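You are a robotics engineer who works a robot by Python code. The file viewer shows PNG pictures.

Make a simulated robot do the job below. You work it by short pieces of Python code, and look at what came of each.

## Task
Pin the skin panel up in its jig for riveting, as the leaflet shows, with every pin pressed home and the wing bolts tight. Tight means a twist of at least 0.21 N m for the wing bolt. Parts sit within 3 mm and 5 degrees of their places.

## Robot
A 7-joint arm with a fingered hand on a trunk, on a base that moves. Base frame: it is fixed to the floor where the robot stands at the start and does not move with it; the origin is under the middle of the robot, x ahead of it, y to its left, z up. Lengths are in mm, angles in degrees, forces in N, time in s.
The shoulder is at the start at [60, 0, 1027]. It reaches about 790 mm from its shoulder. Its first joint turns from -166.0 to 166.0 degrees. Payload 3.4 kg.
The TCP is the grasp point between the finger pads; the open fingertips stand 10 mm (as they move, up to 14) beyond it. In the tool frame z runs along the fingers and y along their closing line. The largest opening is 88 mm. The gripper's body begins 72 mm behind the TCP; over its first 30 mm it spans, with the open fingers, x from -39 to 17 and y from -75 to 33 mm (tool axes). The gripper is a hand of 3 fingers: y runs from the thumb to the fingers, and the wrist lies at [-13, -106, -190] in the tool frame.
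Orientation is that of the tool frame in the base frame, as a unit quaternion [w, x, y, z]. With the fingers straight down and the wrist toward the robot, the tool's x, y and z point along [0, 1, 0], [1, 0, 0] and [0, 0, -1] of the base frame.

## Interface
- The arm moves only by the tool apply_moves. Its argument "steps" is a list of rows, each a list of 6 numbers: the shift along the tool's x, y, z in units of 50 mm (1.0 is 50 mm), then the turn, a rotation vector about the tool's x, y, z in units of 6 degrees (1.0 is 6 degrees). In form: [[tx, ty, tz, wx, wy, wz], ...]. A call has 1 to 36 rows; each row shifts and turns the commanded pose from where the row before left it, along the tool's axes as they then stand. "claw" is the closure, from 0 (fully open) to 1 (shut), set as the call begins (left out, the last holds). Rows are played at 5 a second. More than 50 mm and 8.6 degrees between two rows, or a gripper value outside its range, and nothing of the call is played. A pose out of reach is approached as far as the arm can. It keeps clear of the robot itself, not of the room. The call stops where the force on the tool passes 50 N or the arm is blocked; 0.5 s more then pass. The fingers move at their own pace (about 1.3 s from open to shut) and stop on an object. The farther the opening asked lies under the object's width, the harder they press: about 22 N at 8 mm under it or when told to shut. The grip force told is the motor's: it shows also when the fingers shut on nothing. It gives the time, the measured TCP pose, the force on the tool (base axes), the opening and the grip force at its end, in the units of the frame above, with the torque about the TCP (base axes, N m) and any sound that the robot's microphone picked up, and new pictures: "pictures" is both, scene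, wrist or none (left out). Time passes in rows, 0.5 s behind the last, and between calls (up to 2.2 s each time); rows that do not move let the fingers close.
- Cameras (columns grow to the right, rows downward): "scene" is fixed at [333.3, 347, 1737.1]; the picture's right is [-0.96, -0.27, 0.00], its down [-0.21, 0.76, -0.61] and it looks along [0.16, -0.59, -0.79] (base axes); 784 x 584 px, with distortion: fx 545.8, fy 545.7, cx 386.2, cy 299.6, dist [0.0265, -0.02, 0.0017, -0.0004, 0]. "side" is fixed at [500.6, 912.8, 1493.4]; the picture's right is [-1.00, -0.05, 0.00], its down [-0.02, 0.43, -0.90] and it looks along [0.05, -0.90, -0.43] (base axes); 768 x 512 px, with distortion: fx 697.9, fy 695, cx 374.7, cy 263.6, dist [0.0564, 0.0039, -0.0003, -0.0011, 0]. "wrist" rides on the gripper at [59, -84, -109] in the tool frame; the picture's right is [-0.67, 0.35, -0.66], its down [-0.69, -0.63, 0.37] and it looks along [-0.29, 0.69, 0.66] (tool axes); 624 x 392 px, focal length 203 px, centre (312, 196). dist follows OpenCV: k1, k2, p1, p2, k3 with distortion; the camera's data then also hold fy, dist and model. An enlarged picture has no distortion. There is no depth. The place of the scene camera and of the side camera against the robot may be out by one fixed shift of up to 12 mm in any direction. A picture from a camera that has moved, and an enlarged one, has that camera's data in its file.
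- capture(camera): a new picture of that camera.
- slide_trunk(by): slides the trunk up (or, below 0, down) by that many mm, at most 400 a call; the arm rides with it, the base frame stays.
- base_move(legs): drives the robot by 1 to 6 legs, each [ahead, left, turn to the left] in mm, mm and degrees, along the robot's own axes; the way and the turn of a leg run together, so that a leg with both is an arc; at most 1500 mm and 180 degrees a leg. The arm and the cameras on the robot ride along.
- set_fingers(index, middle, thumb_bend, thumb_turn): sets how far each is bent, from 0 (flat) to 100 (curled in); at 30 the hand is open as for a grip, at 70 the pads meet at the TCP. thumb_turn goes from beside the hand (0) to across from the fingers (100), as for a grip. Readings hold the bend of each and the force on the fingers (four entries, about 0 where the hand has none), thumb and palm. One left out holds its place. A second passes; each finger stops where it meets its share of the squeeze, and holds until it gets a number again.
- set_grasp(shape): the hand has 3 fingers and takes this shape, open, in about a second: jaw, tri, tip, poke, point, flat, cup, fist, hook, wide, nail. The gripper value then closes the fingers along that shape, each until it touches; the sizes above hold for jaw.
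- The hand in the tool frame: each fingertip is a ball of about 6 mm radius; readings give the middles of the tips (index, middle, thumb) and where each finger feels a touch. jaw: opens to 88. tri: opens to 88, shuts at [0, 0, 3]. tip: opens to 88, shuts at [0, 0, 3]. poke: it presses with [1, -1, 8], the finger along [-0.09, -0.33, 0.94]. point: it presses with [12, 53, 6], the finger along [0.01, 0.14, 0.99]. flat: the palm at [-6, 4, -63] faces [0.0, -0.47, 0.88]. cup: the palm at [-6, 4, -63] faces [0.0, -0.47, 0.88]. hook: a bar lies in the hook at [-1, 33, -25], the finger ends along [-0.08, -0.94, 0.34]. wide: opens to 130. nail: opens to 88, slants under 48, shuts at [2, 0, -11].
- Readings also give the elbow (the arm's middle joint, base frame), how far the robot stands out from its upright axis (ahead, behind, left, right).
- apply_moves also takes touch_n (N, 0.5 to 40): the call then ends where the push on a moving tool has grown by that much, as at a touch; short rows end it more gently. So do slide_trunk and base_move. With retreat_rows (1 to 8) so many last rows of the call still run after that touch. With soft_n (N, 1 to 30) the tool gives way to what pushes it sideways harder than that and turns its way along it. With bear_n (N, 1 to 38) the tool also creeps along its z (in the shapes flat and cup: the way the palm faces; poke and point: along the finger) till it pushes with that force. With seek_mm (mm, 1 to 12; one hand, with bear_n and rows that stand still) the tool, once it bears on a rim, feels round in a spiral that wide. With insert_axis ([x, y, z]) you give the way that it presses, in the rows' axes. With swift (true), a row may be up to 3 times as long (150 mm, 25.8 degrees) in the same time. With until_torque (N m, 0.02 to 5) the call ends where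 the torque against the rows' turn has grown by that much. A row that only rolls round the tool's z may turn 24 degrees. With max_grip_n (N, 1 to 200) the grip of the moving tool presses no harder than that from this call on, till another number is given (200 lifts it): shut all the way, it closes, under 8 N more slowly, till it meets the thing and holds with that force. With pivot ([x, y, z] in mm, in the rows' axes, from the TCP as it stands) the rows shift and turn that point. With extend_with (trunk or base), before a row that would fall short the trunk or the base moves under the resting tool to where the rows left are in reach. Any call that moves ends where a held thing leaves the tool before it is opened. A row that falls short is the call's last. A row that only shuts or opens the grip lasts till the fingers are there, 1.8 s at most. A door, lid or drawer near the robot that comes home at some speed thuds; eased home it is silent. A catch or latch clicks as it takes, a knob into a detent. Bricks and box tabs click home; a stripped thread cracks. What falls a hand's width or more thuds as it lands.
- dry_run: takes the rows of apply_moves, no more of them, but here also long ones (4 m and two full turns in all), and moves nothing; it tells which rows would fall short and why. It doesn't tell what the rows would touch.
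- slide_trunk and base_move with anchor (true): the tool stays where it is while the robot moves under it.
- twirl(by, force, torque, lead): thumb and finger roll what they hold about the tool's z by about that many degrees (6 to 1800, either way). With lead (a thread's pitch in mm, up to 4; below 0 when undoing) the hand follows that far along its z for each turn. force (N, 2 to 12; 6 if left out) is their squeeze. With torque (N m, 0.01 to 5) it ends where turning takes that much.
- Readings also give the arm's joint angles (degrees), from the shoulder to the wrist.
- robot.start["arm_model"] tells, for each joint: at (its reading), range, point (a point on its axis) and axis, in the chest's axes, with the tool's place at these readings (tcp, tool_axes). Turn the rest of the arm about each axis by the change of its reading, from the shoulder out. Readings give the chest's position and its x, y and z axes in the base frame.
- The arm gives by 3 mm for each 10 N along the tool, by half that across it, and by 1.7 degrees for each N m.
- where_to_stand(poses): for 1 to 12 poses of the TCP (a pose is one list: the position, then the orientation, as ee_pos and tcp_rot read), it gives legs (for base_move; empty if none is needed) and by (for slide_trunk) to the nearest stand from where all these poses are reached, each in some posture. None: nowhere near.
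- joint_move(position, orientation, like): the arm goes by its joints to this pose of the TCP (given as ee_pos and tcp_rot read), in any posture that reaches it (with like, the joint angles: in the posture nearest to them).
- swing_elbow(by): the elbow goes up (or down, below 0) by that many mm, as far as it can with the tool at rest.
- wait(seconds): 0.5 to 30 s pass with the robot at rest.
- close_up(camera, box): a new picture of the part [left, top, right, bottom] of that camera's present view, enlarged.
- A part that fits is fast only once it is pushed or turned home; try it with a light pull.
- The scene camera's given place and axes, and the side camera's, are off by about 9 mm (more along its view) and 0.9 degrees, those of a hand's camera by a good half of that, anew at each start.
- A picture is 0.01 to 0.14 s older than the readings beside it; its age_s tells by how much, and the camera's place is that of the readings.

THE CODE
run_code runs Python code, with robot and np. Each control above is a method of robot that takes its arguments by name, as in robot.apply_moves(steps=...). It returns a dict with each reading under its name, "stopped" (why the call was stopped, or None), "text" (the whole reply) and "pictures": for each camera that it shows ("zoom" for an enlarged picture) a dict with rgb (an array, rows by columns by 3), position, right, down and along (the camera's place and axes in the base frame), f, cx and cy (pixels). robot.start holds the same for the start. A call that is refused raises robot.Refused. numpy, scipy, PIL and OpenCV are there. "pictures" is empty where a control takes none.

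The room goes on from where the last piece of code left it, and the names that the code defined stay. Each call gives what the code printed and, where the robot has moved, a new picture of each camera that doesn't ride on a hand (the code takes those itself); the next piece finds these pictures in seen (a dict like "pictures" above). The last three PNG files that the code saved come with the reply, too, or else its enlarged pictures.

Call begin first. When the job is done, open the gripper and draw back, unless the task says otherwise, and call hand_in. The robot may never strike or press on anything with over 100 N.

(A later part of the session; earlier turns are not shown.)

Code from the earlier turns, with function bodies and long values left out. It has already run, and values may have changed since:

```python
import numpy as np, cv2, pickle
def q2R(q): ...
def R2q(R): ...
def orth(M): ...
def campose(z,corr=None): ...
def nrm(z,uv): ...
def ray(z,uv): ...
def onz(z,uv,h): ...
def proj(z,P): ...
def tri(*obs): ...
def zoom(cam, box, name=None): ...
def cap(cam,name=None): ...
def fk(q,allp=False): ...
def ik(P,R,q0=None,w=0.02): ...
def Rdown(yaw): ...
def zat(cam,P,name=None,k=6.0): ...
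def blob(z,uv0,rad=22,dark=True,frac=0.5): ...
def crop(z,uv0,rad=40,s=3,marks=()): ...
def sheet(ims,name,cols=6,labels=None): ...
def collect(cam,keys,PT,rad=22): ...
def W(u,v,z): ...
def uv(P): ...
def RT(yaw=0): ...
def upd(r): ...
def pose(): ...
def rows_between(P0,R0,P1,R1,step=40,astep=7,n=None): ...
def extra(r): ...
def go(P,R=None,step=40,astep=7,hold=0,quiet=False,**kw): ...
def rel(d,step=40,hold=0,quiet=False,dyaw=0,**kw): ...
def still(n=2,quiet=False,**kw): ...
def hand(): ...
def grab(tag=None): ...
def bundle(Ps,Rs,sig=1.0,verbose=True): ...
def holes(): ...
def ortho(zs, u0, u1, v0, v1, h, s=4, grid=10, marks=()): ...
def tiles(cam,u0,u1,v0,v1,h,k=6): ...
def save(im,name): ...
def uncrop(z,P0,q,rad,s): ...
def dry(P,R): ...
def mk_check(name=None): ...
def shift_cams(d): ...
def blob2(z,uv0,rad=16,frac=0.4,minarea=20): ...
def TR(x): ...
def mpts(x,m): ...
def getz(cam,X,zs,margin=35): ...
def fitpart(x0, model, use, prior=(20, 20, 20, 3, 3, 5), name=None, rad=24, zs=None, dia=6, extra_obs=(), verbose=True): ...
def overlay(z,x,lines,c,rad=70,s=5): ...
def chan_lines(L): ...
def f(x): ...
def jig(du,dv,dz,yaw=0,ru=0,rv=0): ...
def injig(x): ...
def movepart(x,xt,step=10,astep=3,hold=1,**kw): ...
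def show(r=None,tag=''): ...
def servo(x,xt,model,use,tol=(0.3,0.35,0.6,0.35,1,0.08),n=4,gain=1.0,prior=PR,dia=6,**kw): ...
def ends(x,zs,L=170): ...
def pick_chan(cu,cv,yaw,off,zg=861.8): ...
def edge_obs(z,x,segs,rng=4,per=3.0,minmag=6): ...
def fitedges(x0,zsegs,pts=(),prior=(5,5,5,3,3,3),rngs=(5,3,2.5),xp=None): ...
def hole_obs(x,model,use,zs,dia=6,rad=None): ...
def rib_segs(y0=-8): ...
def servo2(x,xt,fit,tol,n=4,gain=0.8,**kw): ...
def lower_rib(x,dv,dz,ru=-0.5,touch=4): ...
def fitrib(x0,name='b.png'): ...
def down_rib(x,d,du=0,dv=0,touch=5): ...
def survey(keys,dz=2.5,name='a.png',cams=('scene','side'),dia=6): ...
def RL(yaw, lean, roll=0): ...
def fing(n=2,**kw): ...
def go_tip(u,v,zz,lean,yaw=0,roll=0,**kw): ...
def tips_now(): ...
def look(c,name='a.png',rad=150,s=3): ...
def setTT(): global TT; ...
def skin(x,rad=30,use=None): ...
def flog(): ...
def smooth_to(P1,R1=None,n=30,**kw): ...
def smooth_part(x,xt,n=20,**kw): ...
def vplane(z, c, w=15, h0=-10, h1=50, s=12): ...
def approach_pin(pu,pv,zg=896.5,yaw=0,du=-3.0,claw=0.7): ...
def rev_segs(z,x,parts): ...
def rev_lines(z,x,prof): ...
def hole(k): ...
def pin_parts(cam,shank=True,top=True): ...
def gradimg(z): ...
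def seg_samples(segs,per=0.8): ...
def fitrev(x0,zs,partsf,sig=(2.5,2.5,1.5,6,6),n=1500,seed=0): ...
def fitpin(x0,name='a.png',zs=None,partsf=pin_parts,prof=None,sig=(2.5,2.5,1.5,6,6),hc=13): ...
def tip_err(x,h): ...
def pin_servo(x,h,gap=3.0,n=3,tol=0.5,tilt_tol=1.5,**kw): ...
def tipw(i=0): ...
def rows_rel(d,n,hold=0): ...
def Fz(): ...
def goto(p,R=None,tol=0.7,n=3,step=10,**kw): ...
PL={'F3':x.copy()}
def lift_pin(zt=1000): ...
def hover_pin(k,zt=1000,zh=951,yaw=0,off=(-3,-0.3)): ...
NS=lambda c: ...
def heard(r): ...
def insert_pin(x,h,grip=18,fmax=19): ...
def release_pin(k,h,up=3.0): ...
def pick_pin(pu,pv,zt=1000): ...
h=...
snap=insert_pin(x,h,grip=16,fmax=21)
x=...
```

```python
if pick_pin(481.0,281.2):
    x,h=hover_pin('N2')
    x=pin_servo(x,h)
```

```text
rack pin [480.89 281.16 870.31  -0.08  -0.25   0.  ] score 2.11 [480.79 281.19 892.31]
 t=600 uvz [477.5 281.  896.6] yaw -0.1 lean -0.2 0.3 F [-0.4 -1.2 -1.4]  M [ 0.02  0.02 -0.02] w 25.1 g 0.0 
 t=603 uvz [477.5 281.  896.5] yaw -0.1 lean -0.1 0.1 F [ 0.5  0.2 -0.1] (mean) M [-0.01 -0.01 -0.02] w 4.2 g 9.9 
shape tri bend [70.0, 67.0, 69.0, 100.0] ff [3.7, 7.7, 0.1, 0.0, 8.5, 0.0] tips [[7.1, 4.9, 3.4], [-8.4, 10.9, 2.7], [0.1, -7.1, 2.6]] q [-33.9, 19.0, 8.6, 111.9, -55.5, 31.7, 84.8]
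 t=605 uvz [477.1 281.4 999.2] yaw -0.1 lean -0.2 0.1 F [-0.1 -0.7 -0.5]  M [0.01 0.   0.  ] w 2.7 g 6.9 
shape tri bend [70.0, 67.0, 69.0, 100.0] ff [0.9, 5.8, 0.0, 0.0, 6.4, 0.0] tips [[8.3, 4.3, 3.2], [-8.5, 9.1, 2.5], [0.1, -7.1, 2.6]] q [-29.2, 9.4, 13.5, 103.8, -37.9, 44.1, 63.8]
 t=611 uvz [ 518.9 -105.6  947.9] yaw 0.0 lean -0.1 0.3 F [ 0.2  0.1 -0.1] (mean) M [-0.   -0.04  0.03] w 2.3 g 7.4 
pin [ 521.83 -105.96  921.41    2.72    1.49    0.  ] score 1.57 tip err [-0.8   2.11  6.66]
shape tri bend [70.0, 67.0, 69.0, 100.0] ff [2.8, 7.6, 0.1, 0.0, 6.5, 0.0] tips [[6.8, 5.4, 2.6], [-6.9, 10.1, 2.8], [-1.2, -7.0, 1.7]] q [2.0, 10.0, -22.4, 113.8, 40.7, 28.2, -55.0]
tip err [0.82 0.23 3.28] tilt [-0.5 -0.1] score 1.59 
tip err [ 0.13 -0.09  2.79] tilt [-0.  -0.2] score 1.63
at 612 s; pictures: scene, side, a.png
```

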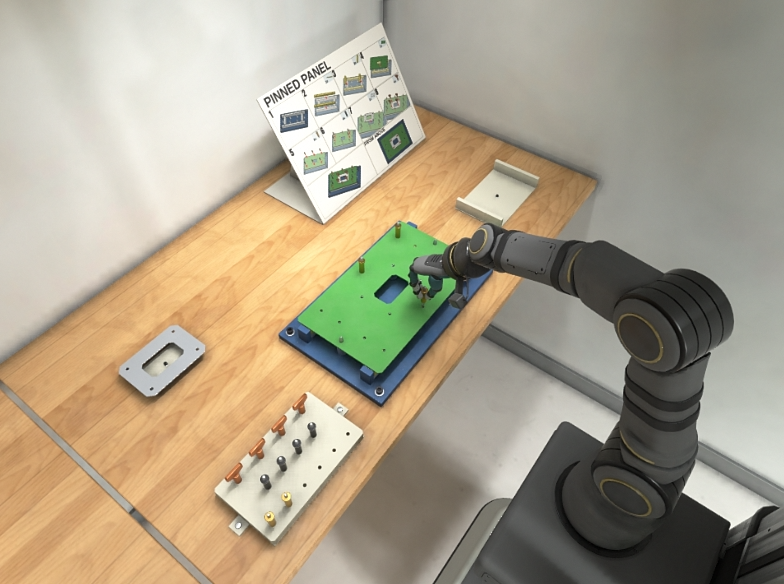

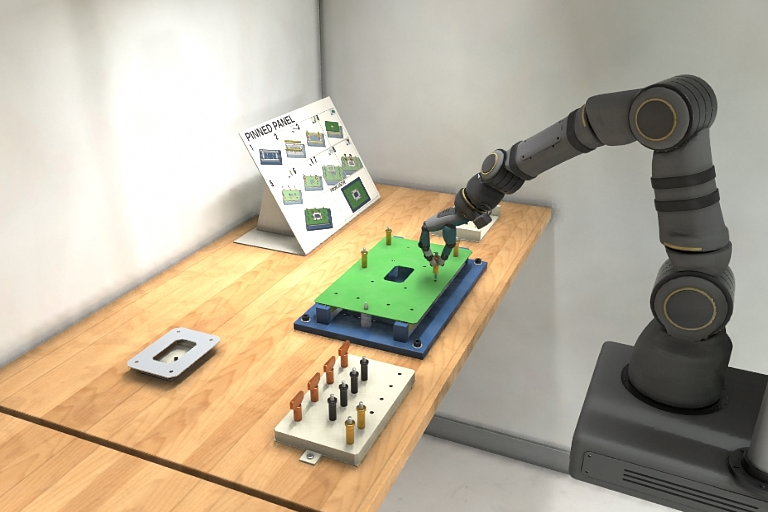

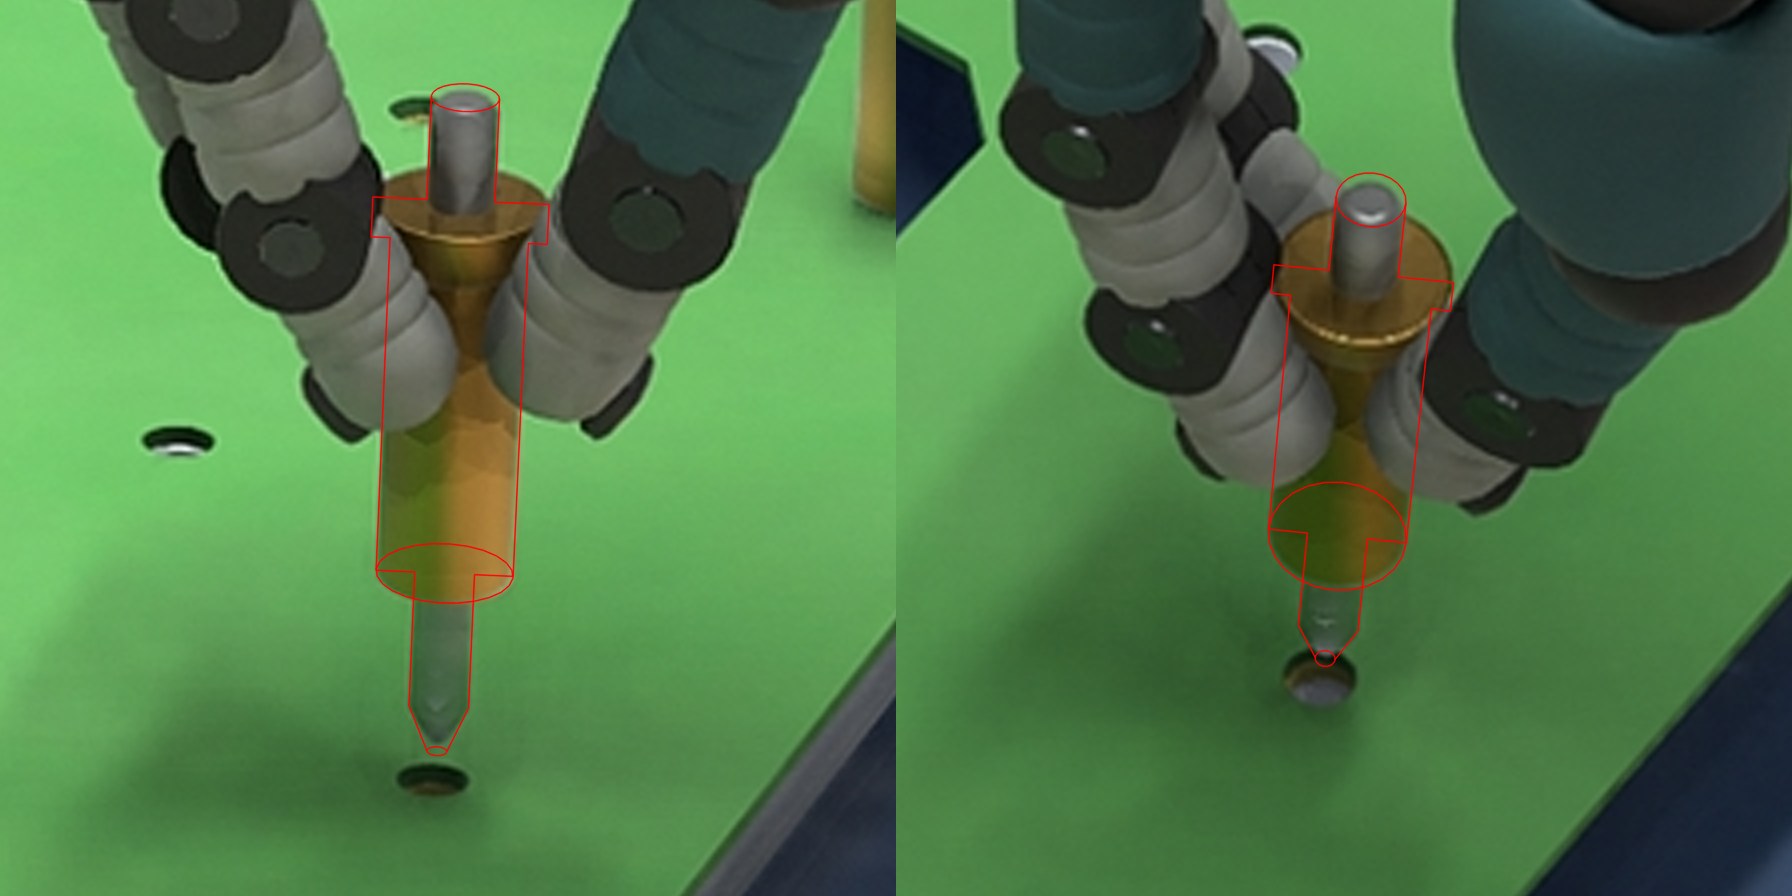

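```python
def finish(k,grip=16):
    global x
    snap=insert_pin(x,h,grip=grip,fmax=21); print('snap',snap); show()
    if snap: release_pin(k,h)
    else:
        x,s,zs=fitpin(np.r_[h+[0,0,2],0,0,0],partsf=NS,sig=(1.5,1.5,3,4,4)); print(x.round(2),s,'above skin',x[2]-h[2])
    return snap
finish('N2')
```

```text
zhome 926.0
 t=614 uvz [ 519.1 -105.8  933.4] yaw 0.0 lean 1.5 -1.9 F [-0.9 -0.  -1.7]  M [-0.02  0.05  0.03] w 2.9 g 10.8 STOP:stopped in row 9: the force on the tool changed by as much as was asked; the commanded pose now lies on the row's line, as far along as the tool got
 t=615 uvz [ 519.6 -107.9  933.4] yaw -0.1 lean 1.5 -1.9 F [-0.1 -0.1 -2.2] (mean) M [-0.07 -0.03  0.02] w 2.3 g 15.9 
  left 8.2 F [ 0.3 -1.5  1.2] [8.8, 15.9] 11.6 [71.0, 65.0, 71.0] [] 
  left 7.8 F [-0.  -1.8  2.3] [14.1, 20.9] 13.4 [71.0, 64.0, 72.0] [] 
  left 5.2 F [ 1.  -2.1  3.3] [8.7, 15.5] 12.0 [71.0, 64.0, 73.0] [] 
  left 4.9 F [ 0.4 -2.9  4.8] [11.3, 19.9] 15.0 [71.0, 65.0, 72.0] [] 
  left 5.2 F [ 0.8 -1.1  9. ] [11.6, 19.0] 15.2 [71.0, 65.0, 72.0] [] 
  left 4.7 F [ 0.8 -1.4 10.2] [11.9, 18.7] 15.5 [71.0, 65.0, 72.0] [] 
  left 2.3 F [-0.6 -1.2 13.4] [12.5, 19.3] 16.3 [71.0, 65.0, 72.0] [] 
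  left 2.0 F [ 0.  -1.2 13.8] [12.2, 18.6] 15.9 [71.0, 65.0, 73.0] [] 
  left 2.1 F [-1.4 -0.8 17.1] [12.6, 19.3] 17.6 [71.0, 65.0, 73.0] [] 
  left 1.9 F [-0.9 -0.3 19.2] [12.8, 19.0] 17.5 [71.0, 65.0, 73.0] [] 
  left 1.4 F [-2.  -0.6 21.8] [14.4, 20.5] 19.2 [71.0, 66.0, 73.0] [] 
snap False
 t=626 uvz [ 519.3 -109.1  927.4] yaw -0.2 lean 2.4 -2.0 F [-2.  -0.6 21.8] (mean) M [-0.01 -0.06 -0.02] w 2.1 g 15.4 
[ 523.68 -107.93  903.76    4.59    7.64    0.  ] 1.386777259654492 above skin 4.991700760594767
at 626 s; pictures: scene, side, a.png
```

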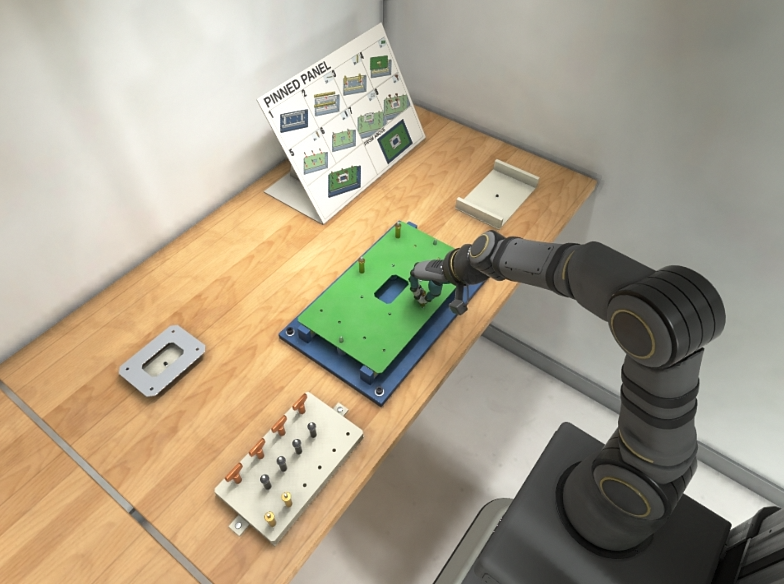

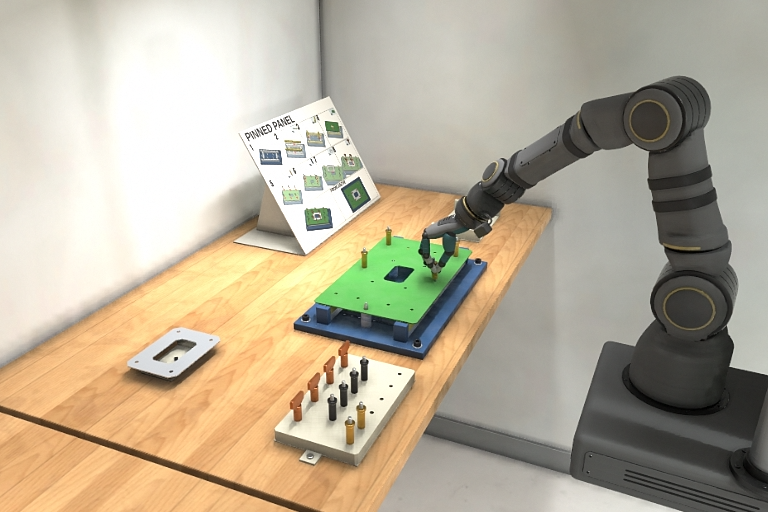

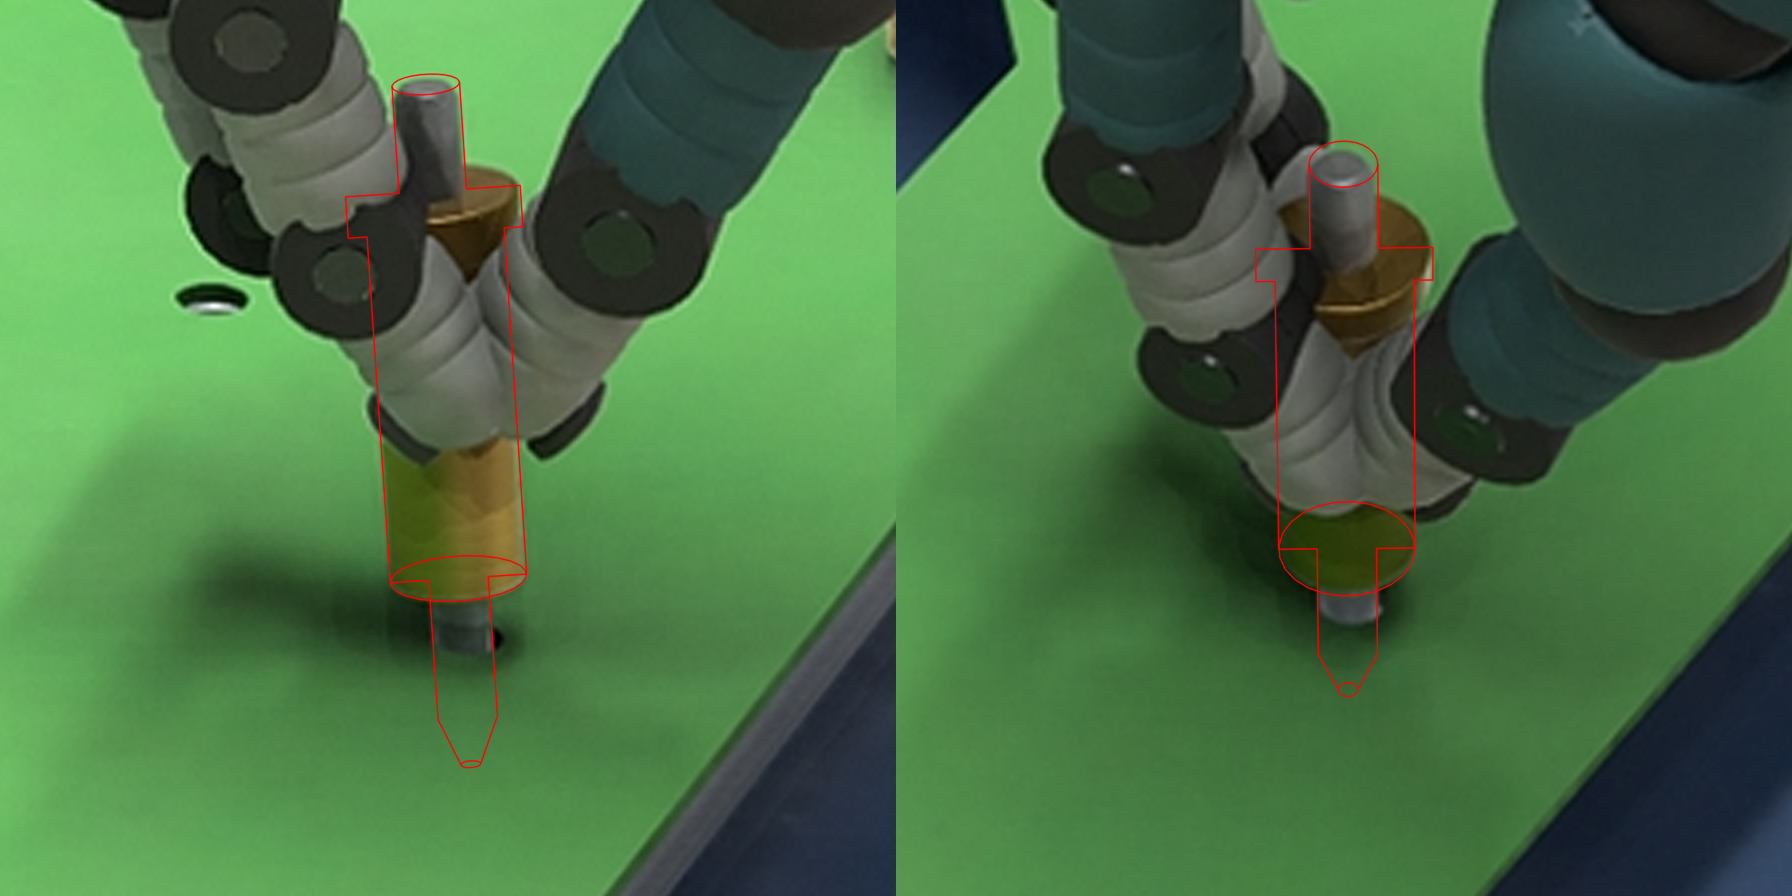

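```python
upd(robot.apply_moves(steps=rows_rel([-1,0.5,8],4,2))); show()
upd(robot.apply_moves(steps=rows_rel([-2,1.5,1.5],2,2))); show()
still(5,claw=0.65); hand()
x,s,zs=fitpin(np.r_[h+[0,0,5],0,0,0],partsf=NS,sig=(1.5,1.5,3,4,4)); print(x.round(2),s,'above skin',x[2]-h[2])
```

```text
t=627 uvz [ 518.7 -108.2  927.8] yaw -0.1 lean 1.7 -2.2 F [-0.9 -2.6  8.2] (mean) M [-0.12 -0.04 -0.05] w 2.0 g 16.0 
 t=628 uvz [ 516.9 -108.3  927.3] yaw -0.2 lean 1.8 -2.2 F [ 1.8 -3.3  4.9] (mean) M [-0.14 -0.12 -0.01] w 2.3 g 16.3 
 t=631 uvz [ 516.5 -107.9  927.2] yaw -0.2 lean 1.8 -2.2 F [-0.2 -0.2  0.3] (mean) M [-0.04 -0.01  0.03] w 32.2 g 0.0 
shape tri bend [56.0, 56.0, 55.0, 100.0] ff [0.1, 0.0, 0.0, 0.1, 0.0, 0.0] tips [[6.6, 21.3, 2.8], [-7.3, 20.8, 4.1], [0.5, -22.7, 1.9]] q [4.4, 10.3, -19.3, 118.1, 48.1, 21.5, -64.2]
[ 522.41 -107.48  903.99    2.85    1.07    0.  ] 1.6251513798235193 above skin 5.214549228682017
at 631 s; pictures: scene, side, a.png
```

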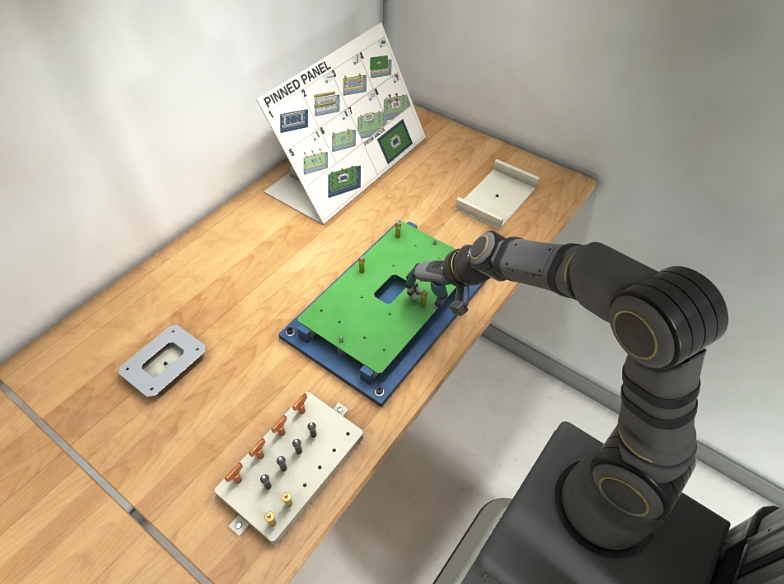

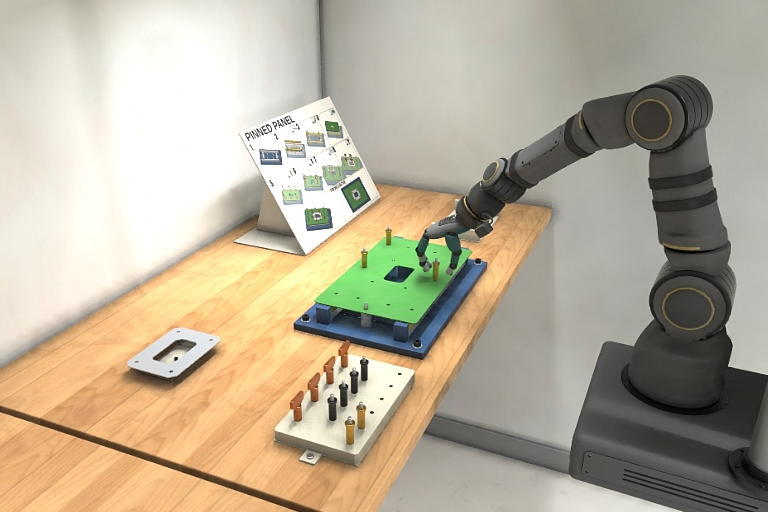

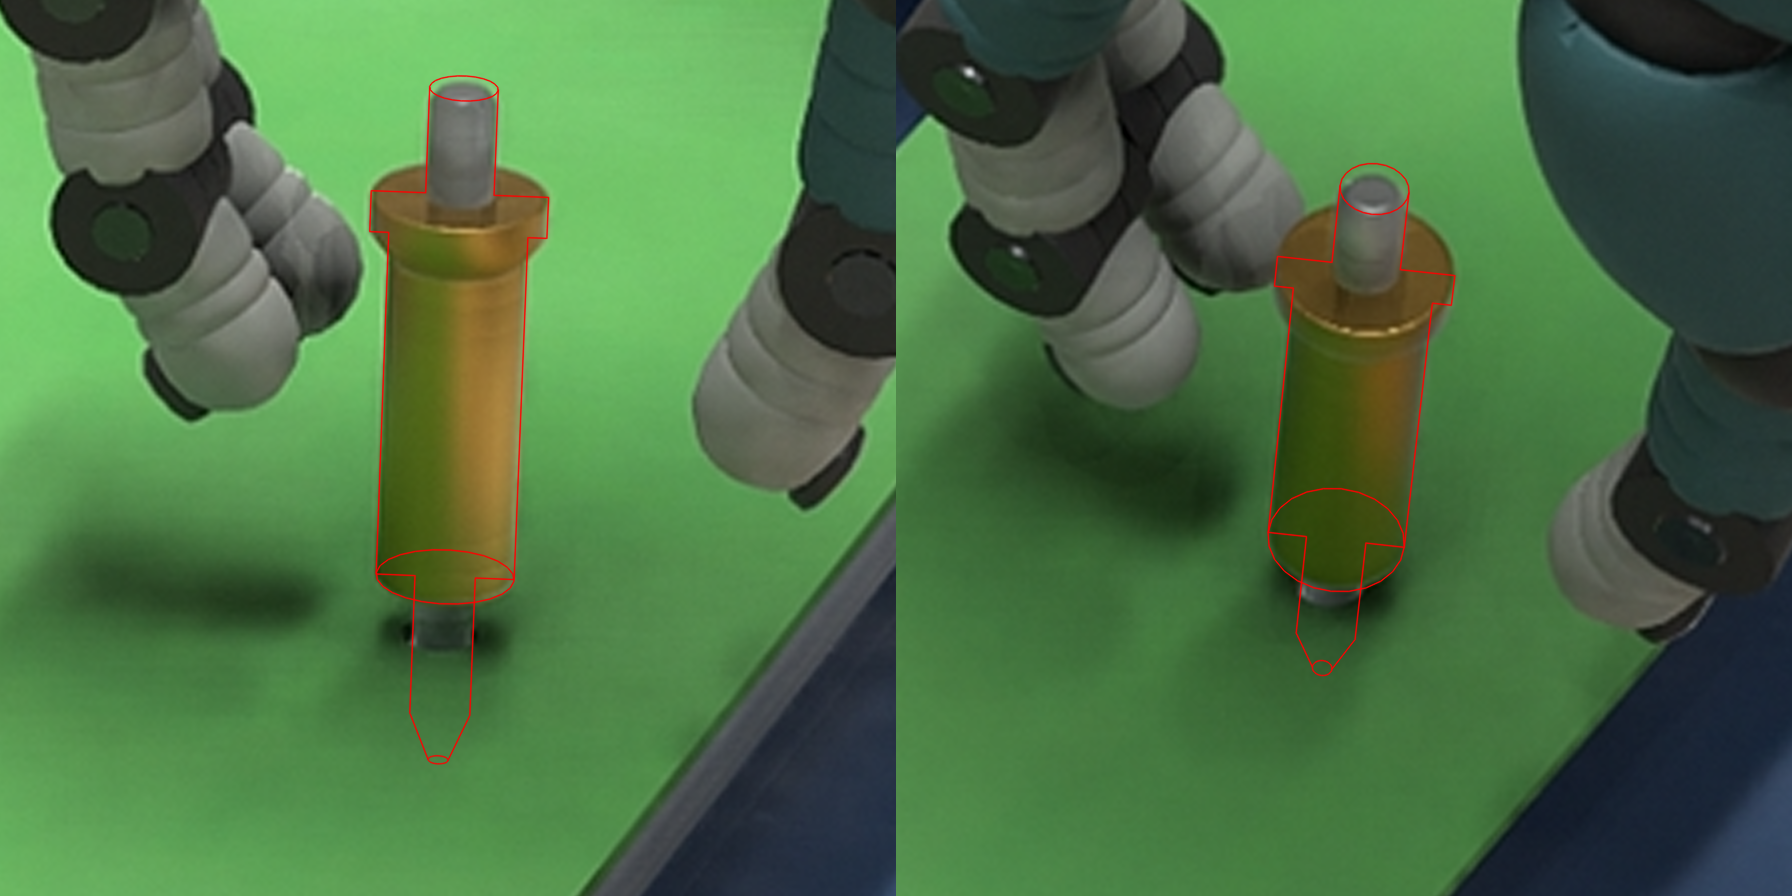

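```python
def push_pin(zhome,fmax=21,n=14):
    snap=False
    for i in range(n):
        F=Fz(); lat=np.clip(F[:2]*0.12,-0.5,0.5)*(np.abs(F[:2])>1.2)
        r=upd(robot.apply_moves(steps=rows_rel([lat[0],lat[1],-1.6],2,2))); F=Fz(); P=uv(pose()[0]); dep=P[2]-zhome
        print('  left %.1f'%dep,P[:2].round(1),'F',F.round(1),r['finger forces'][:2],r['finger forces'][4],r['bend'][:3],heard(r),r['stopped'] or '')
        snap=bool(heard(r))
        if snap or r['stopped'] or dep<-3.5 or F[2]>fmax or np.hypot(*F[:2])>6: break
    return snap
print(h)
goto(np.array([h[0]-2.0,h[1]-1.2,x[2]+25.5]),RT(0),tol=0.6,n=4)
r=still(8,claw=1.0,max_grip_n=6,quiet=True)
r=still(4,claw=1.0,max_grip_n=10); hand()
x,s,zs=fitpin(np.r_[h+[0,0,5],0,0,0],partsf=NS,sig=(1.5,1.5,3,4,4)); print(x.round(2),s,'above skin',x[2]-h[2])
```

```text
[ 522.21 -107.31  898.77]
 t=633 uvz [ 520.  -108.9  929.7] yaw 0.0 lean 0.3 -0.0 F [0.7 0.3 0.1]  M [ 0.03 -0.04 -0.01] w 32.2 g 0.1 
 t=637 uvz [ 519.9 -108.9  929.6] yaw 0.0 lean 0.3 -0.2 F [ 0.2 -0.3 -0. ] (mean) M [-0.02 -0.02  0.  ] w 3.6 g 7.0 
shape tri bend [69.0, 70.0, 68.0, 100.0] ff [3.3, 4.6, 0.0, 0.0, 6.3, 0.0] tips [[8.3, 7.4, 3.3], [-7.8, 6.2, 3.6], [0.2, -9.3, 2.4]] q [4.4, 12.0, -20.2, 115.1, 46.1, 25.5, -61.0]
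[ 522.05 -106.86  904.16    0.89   -0.26    0.  ] 1.4532314486512272 above skin 5.389185509499612
at 637 s; pictures: scene, side, a.png
```

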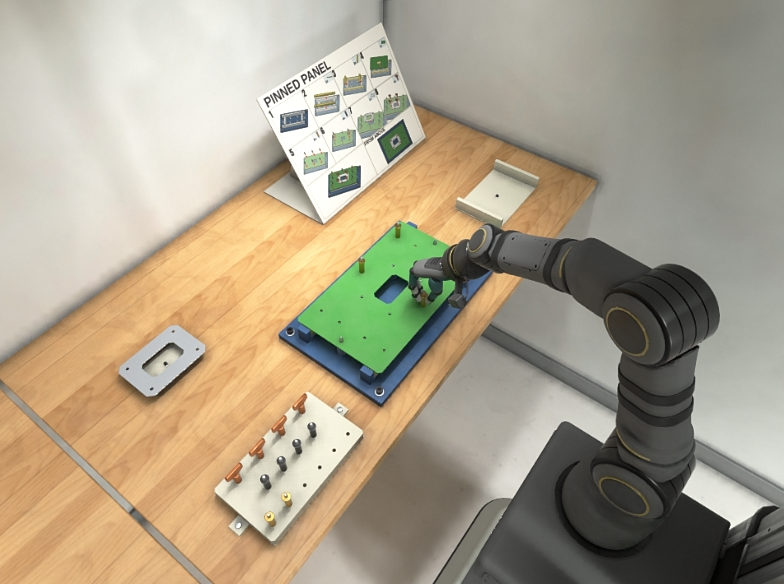

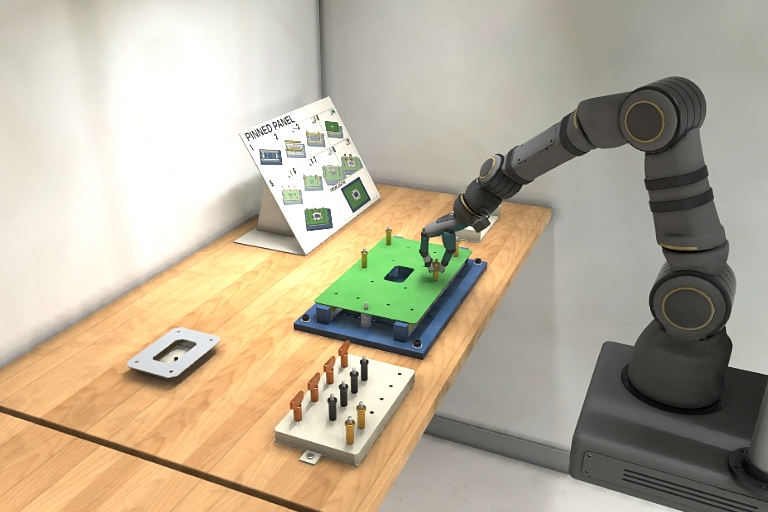

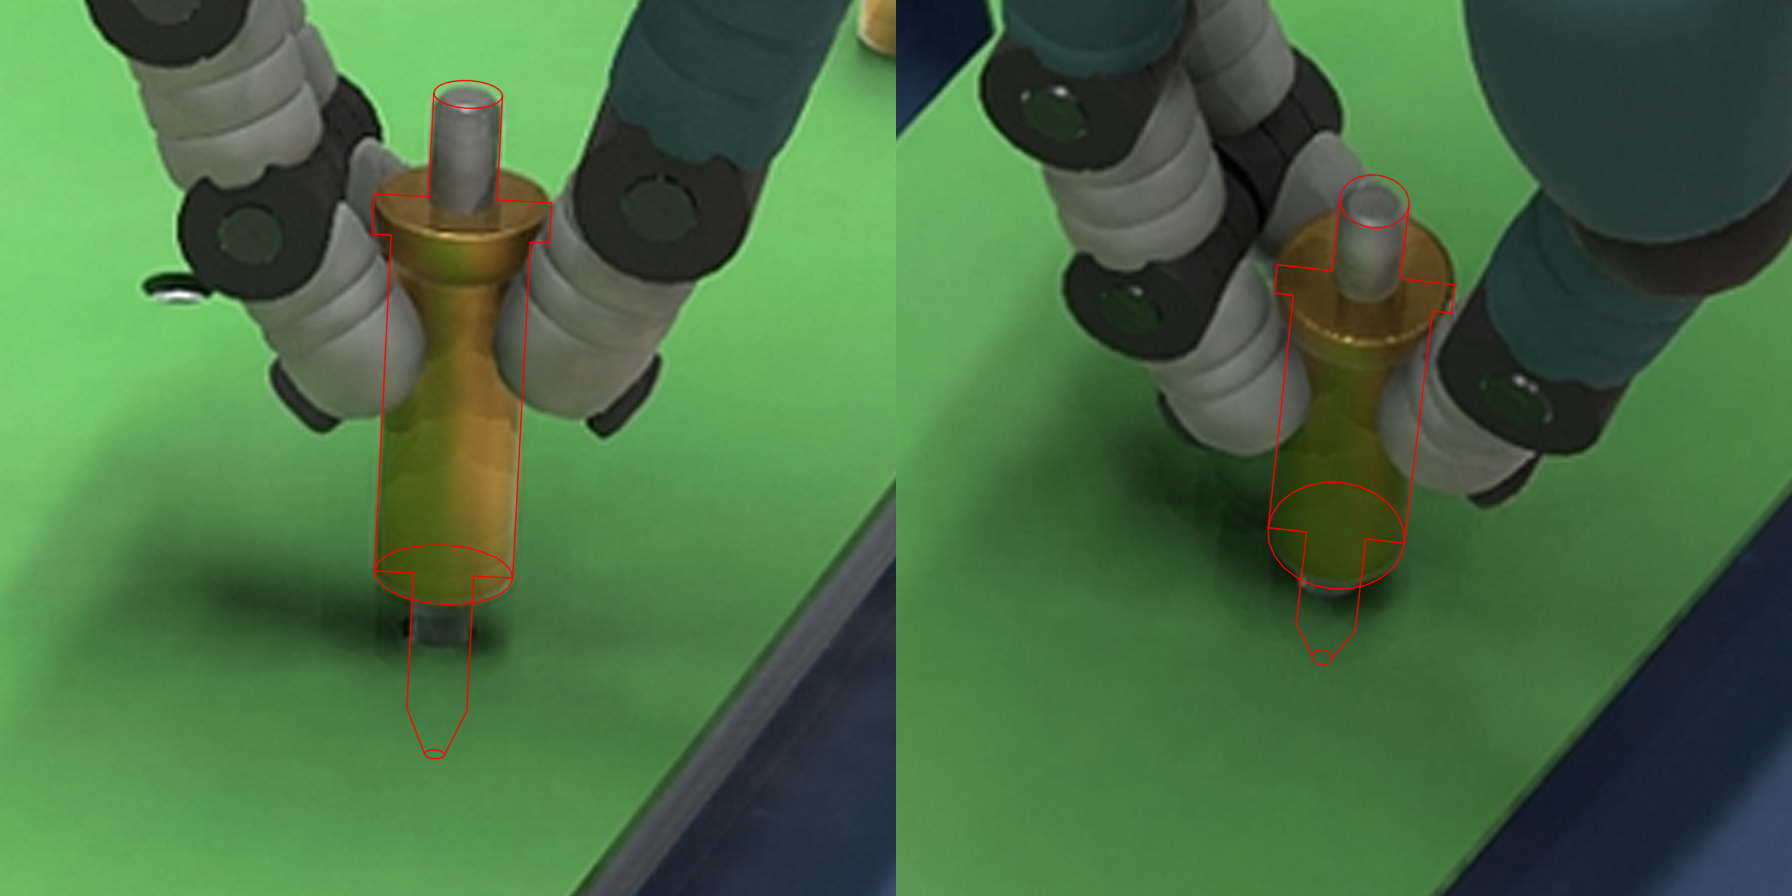

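```python
zhome=uv(pose()[0])[2]-(x[2]-h[2])
still(3,claw=1.0,max_grip_n=15); hand()
snap=push_pin(zhome); print(snap)
if snap: release_pin('N2',h)
else:
    x,s,zs=fitpin(np.r_[h+[0,0,2],0,0,0],partsf=NS,sig=(1.5,1.5,3,4,4)); print(x.round(2),s,'above skin',x[2]-h[2])
```

```text
t=638 uvz [ 520.  -109.2  929.4] yaw 0.0 lean 0.3 -0.2 F [ 0.7 -1.  -0. ] (mean) M [-0.04 -0.04  0.01] w 4.0 g 10.7 
shape tri bend [69.0, 70.0, 68.0, 100.0] ff [6.7, 10.0, 0.1, 0.1, 9.3, 0.1] tips [[7.7, 7.1, 2.5], [-6.8, 6.4, 2.5], [1.3, -8.1, 1.9]] q [4.5, 12.0, -20.2, 115.1, 46.2, 25.5, -61.1]
  left 5.2 [ 519.7 -108.7] F [ 1.6 -1.7  2.4] [7.9, 11.3] 13.0 [69.0, 70.0, 68.0] [] 
  left 5.1 [ 521.  -109.6] F [ 1.4 -1.2  4.6] [8.1, 11.1] 13.7 [69.0, 70.0, 68.0] [] 
  left 4.7 [ 521.4 -110. ] F [ 1.3 -1.3  8.2] [8.6, 11.6] 14.5 [69.0, 70.0, 68.0] [] 
  left 4.3 [ 520.5 -109.6] F [ 0.8 -0.8 10.5] [9.0, 11.0] 15.0 [69.0, 70.0, 68.0] [] 
  left 4.0 [ 521.1 -109.7] F [ 0.6 -0.5 12.1] [9.4, 11.2] 15.6 [70.0, 70.0, 68.0] [] 
  left -0.6 [ 520.6 -110.1] F [ 0.4  0.1 10.2] [9.5, 10.9] 15.3 [70.0, 70.0, 68.0] ['heard: snap'] 
True
 t=645 uvz [ 520.1 -110.   923.9] yaw 0.0 lean 0.2 -0.4 F [1.4 0.1 3.6]  M [-0.   -0.04  0.  ] w 3.1 g 14.6 
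 t=647 uvz [ 520.3 -110.5  923.9] yaw -0.1 lean 0.1 -0.5 F [-0.   0.1  0.4] (mean) M [0.01 0.01 0.01] w 30.1 g 0.1 
shape tri bend [56.0, 56.0, 56.0, 100.0] ff [0.0, 0.1, 0.0, 0.0, 0.0, 0.1] tips [[7.1, 21.2, 3.1], [-7.0, 20.7, 4.1], [0.6, -22.3, 2.1]] q [4.8, 12.8, -19.8, 115.1, 46.8, 24.9, -62.0]
 t=650 uvz [ 520.4 -109.   953.5] yaw -0.1 lean 0.1 -0.5 F [-0.   0.1  0.3]  M [ 0.02 -0.03  0.01] w 30.1 g 0.0 
N2 [ 522.35 -107.45  899.99    2.1     0.42    0.  ] score 1.55 above skin 1.22
at 651 s; pictures: scene, side, b.png
```

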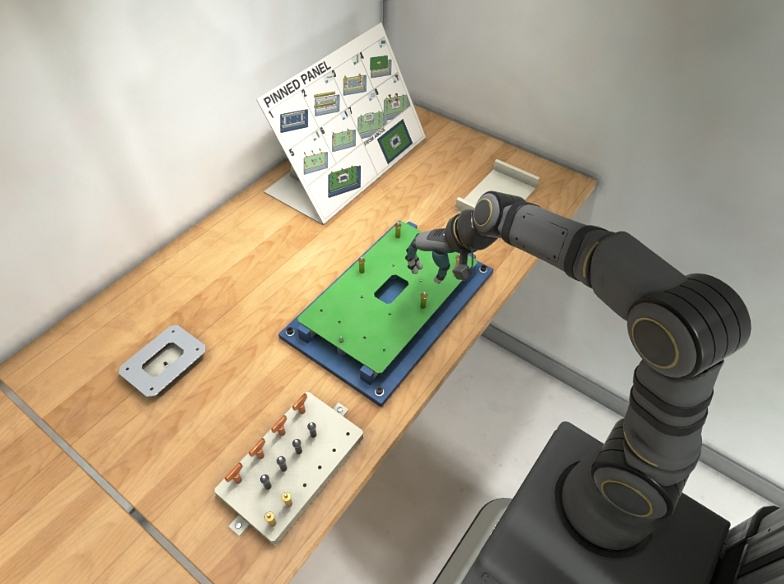

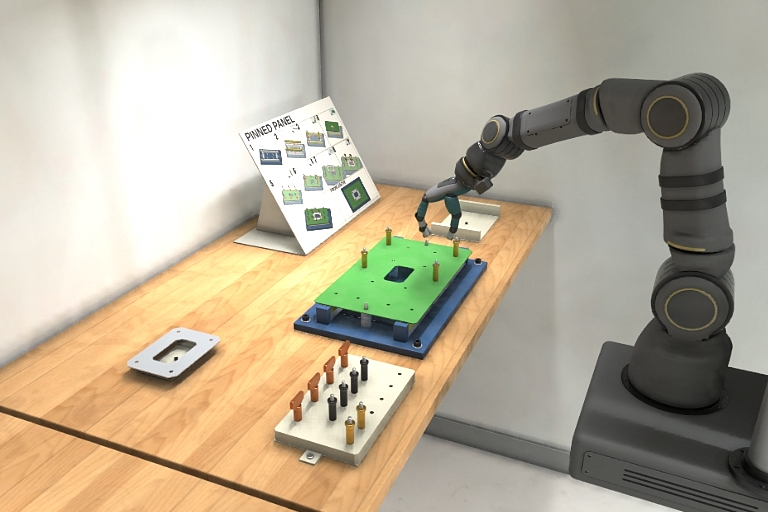

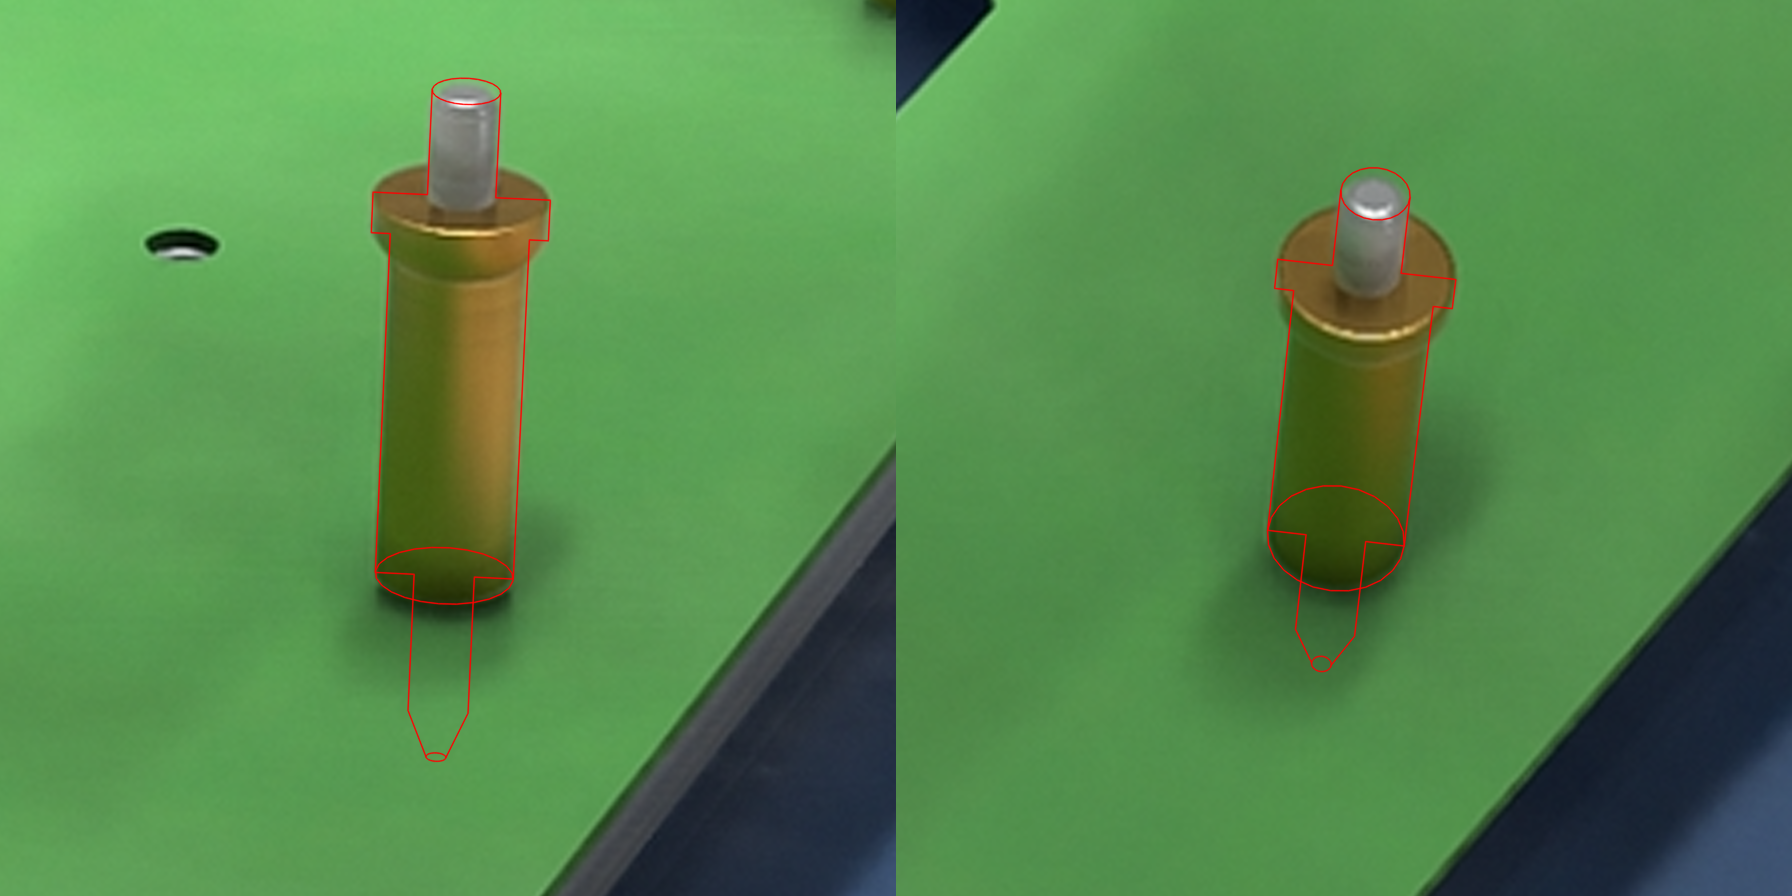

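```python
def nest_press(k,F=18,name='b.png'):
    h=hole(k); x=PL[k]
    still(3,claw=0.75,quiet=True)
    tg=np.array([h[0]-3.0,h[1]-0.8,x[2]+33+11.3])
    P=uv(pose()[0])
    if np.hypot(*(P-tg)[:2])>10:
        go(W(P[0],P[1],max(P[2],975)),RT(0),quiet=True); go(W(tg[0],tg[1],975),RT(0),quiet=True)
    go(W(tg[0],tg[1],tg[2]+10),RT(0),step=10,quiet=True,hold=1)
    goto(tg,RT(0),tol=0.7,step=4)
    r=still(6,claw=1.0,max_grip_n=7,quiet=True); hand()
    r=still(8,bear_n=10); z1=uv(pose()[0])[2]
    r=still(8,bear_n=F); z2=uv(pose()[0])[2]; hand()
    upd(robot.apply_moves(steps=rows_rel([0,0,5],2,1)))
    still(4,claw=0.7,quiet=True)
    r=upd(robot.apply_moves(steps=rows_rel([0,0,15],3)+rows_rel([0,0,35],1,1)))
    x,s,zs=fitpin(np.r_[h,0,0,0],partsf=NS,sig=(1.5,1.5,2.5,4,4),name=name); print(k,x.round(2),'score %.2f'%s,'above skin %.2f'%(x[2]-h[2])); PL[k]=x
nest_press('N2')
```

```text
t=656 uvz [ 519.8 -109.2  945.8] yaw 0.0 lean -0.2 -0.1 F [-0.3  0.2 -0.2]  M [-0.01  0.01  0.  ] w 21.4 g 0.1 
shape tri bend [71.0, 71.0, 70.0, 100.0] ff [0.0, 0.0, 0.0, 0.1, 3.4, 0.0] tips [[6.8, -1.5, 1.7], [-7.3, 0.9, 3.0], [0.4, -3.1, 2.8]] q [3.2, 10.5, -21.4, 113.6, 40.6, 27.8, -55.5]
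 t=660 uvz [ 518.2 -109.8  942.6] yaw 0.0 lean 0.3 -0.1 F [-1.5  0.6  7.8] (mean) M [ 0.03 -0.06 -0.01] w 0.0 g 7.2 
 t=662 uvz [ 518.1 -108.7  939.1] yaw 0.0 lean 0.4 -0.2 F [-2.3  0.7 14.8] (mean) M [-0.01  0.05 -0.02] w 0.0 g 6.6 
shape tri bend [73.0, 73.0, 70.0, 100.0] ff [15.3, 12.4, 0.0, 0.0, 0.0, 0.0] tips [[6.3, -5.5, 1.5], [-7.7, -2.5, 1.9], [-1.4, -1.5, 2.6]] q [4.3, 11.0, -20.3, 114.6, 43.7, 26.2, -58.7]
N2 [ 522.35 -107.23  899.35    0.7     0.41    0.  ] score 1.60 above skin 0.58
at 667 s; pictures: scene, side, b.png
```

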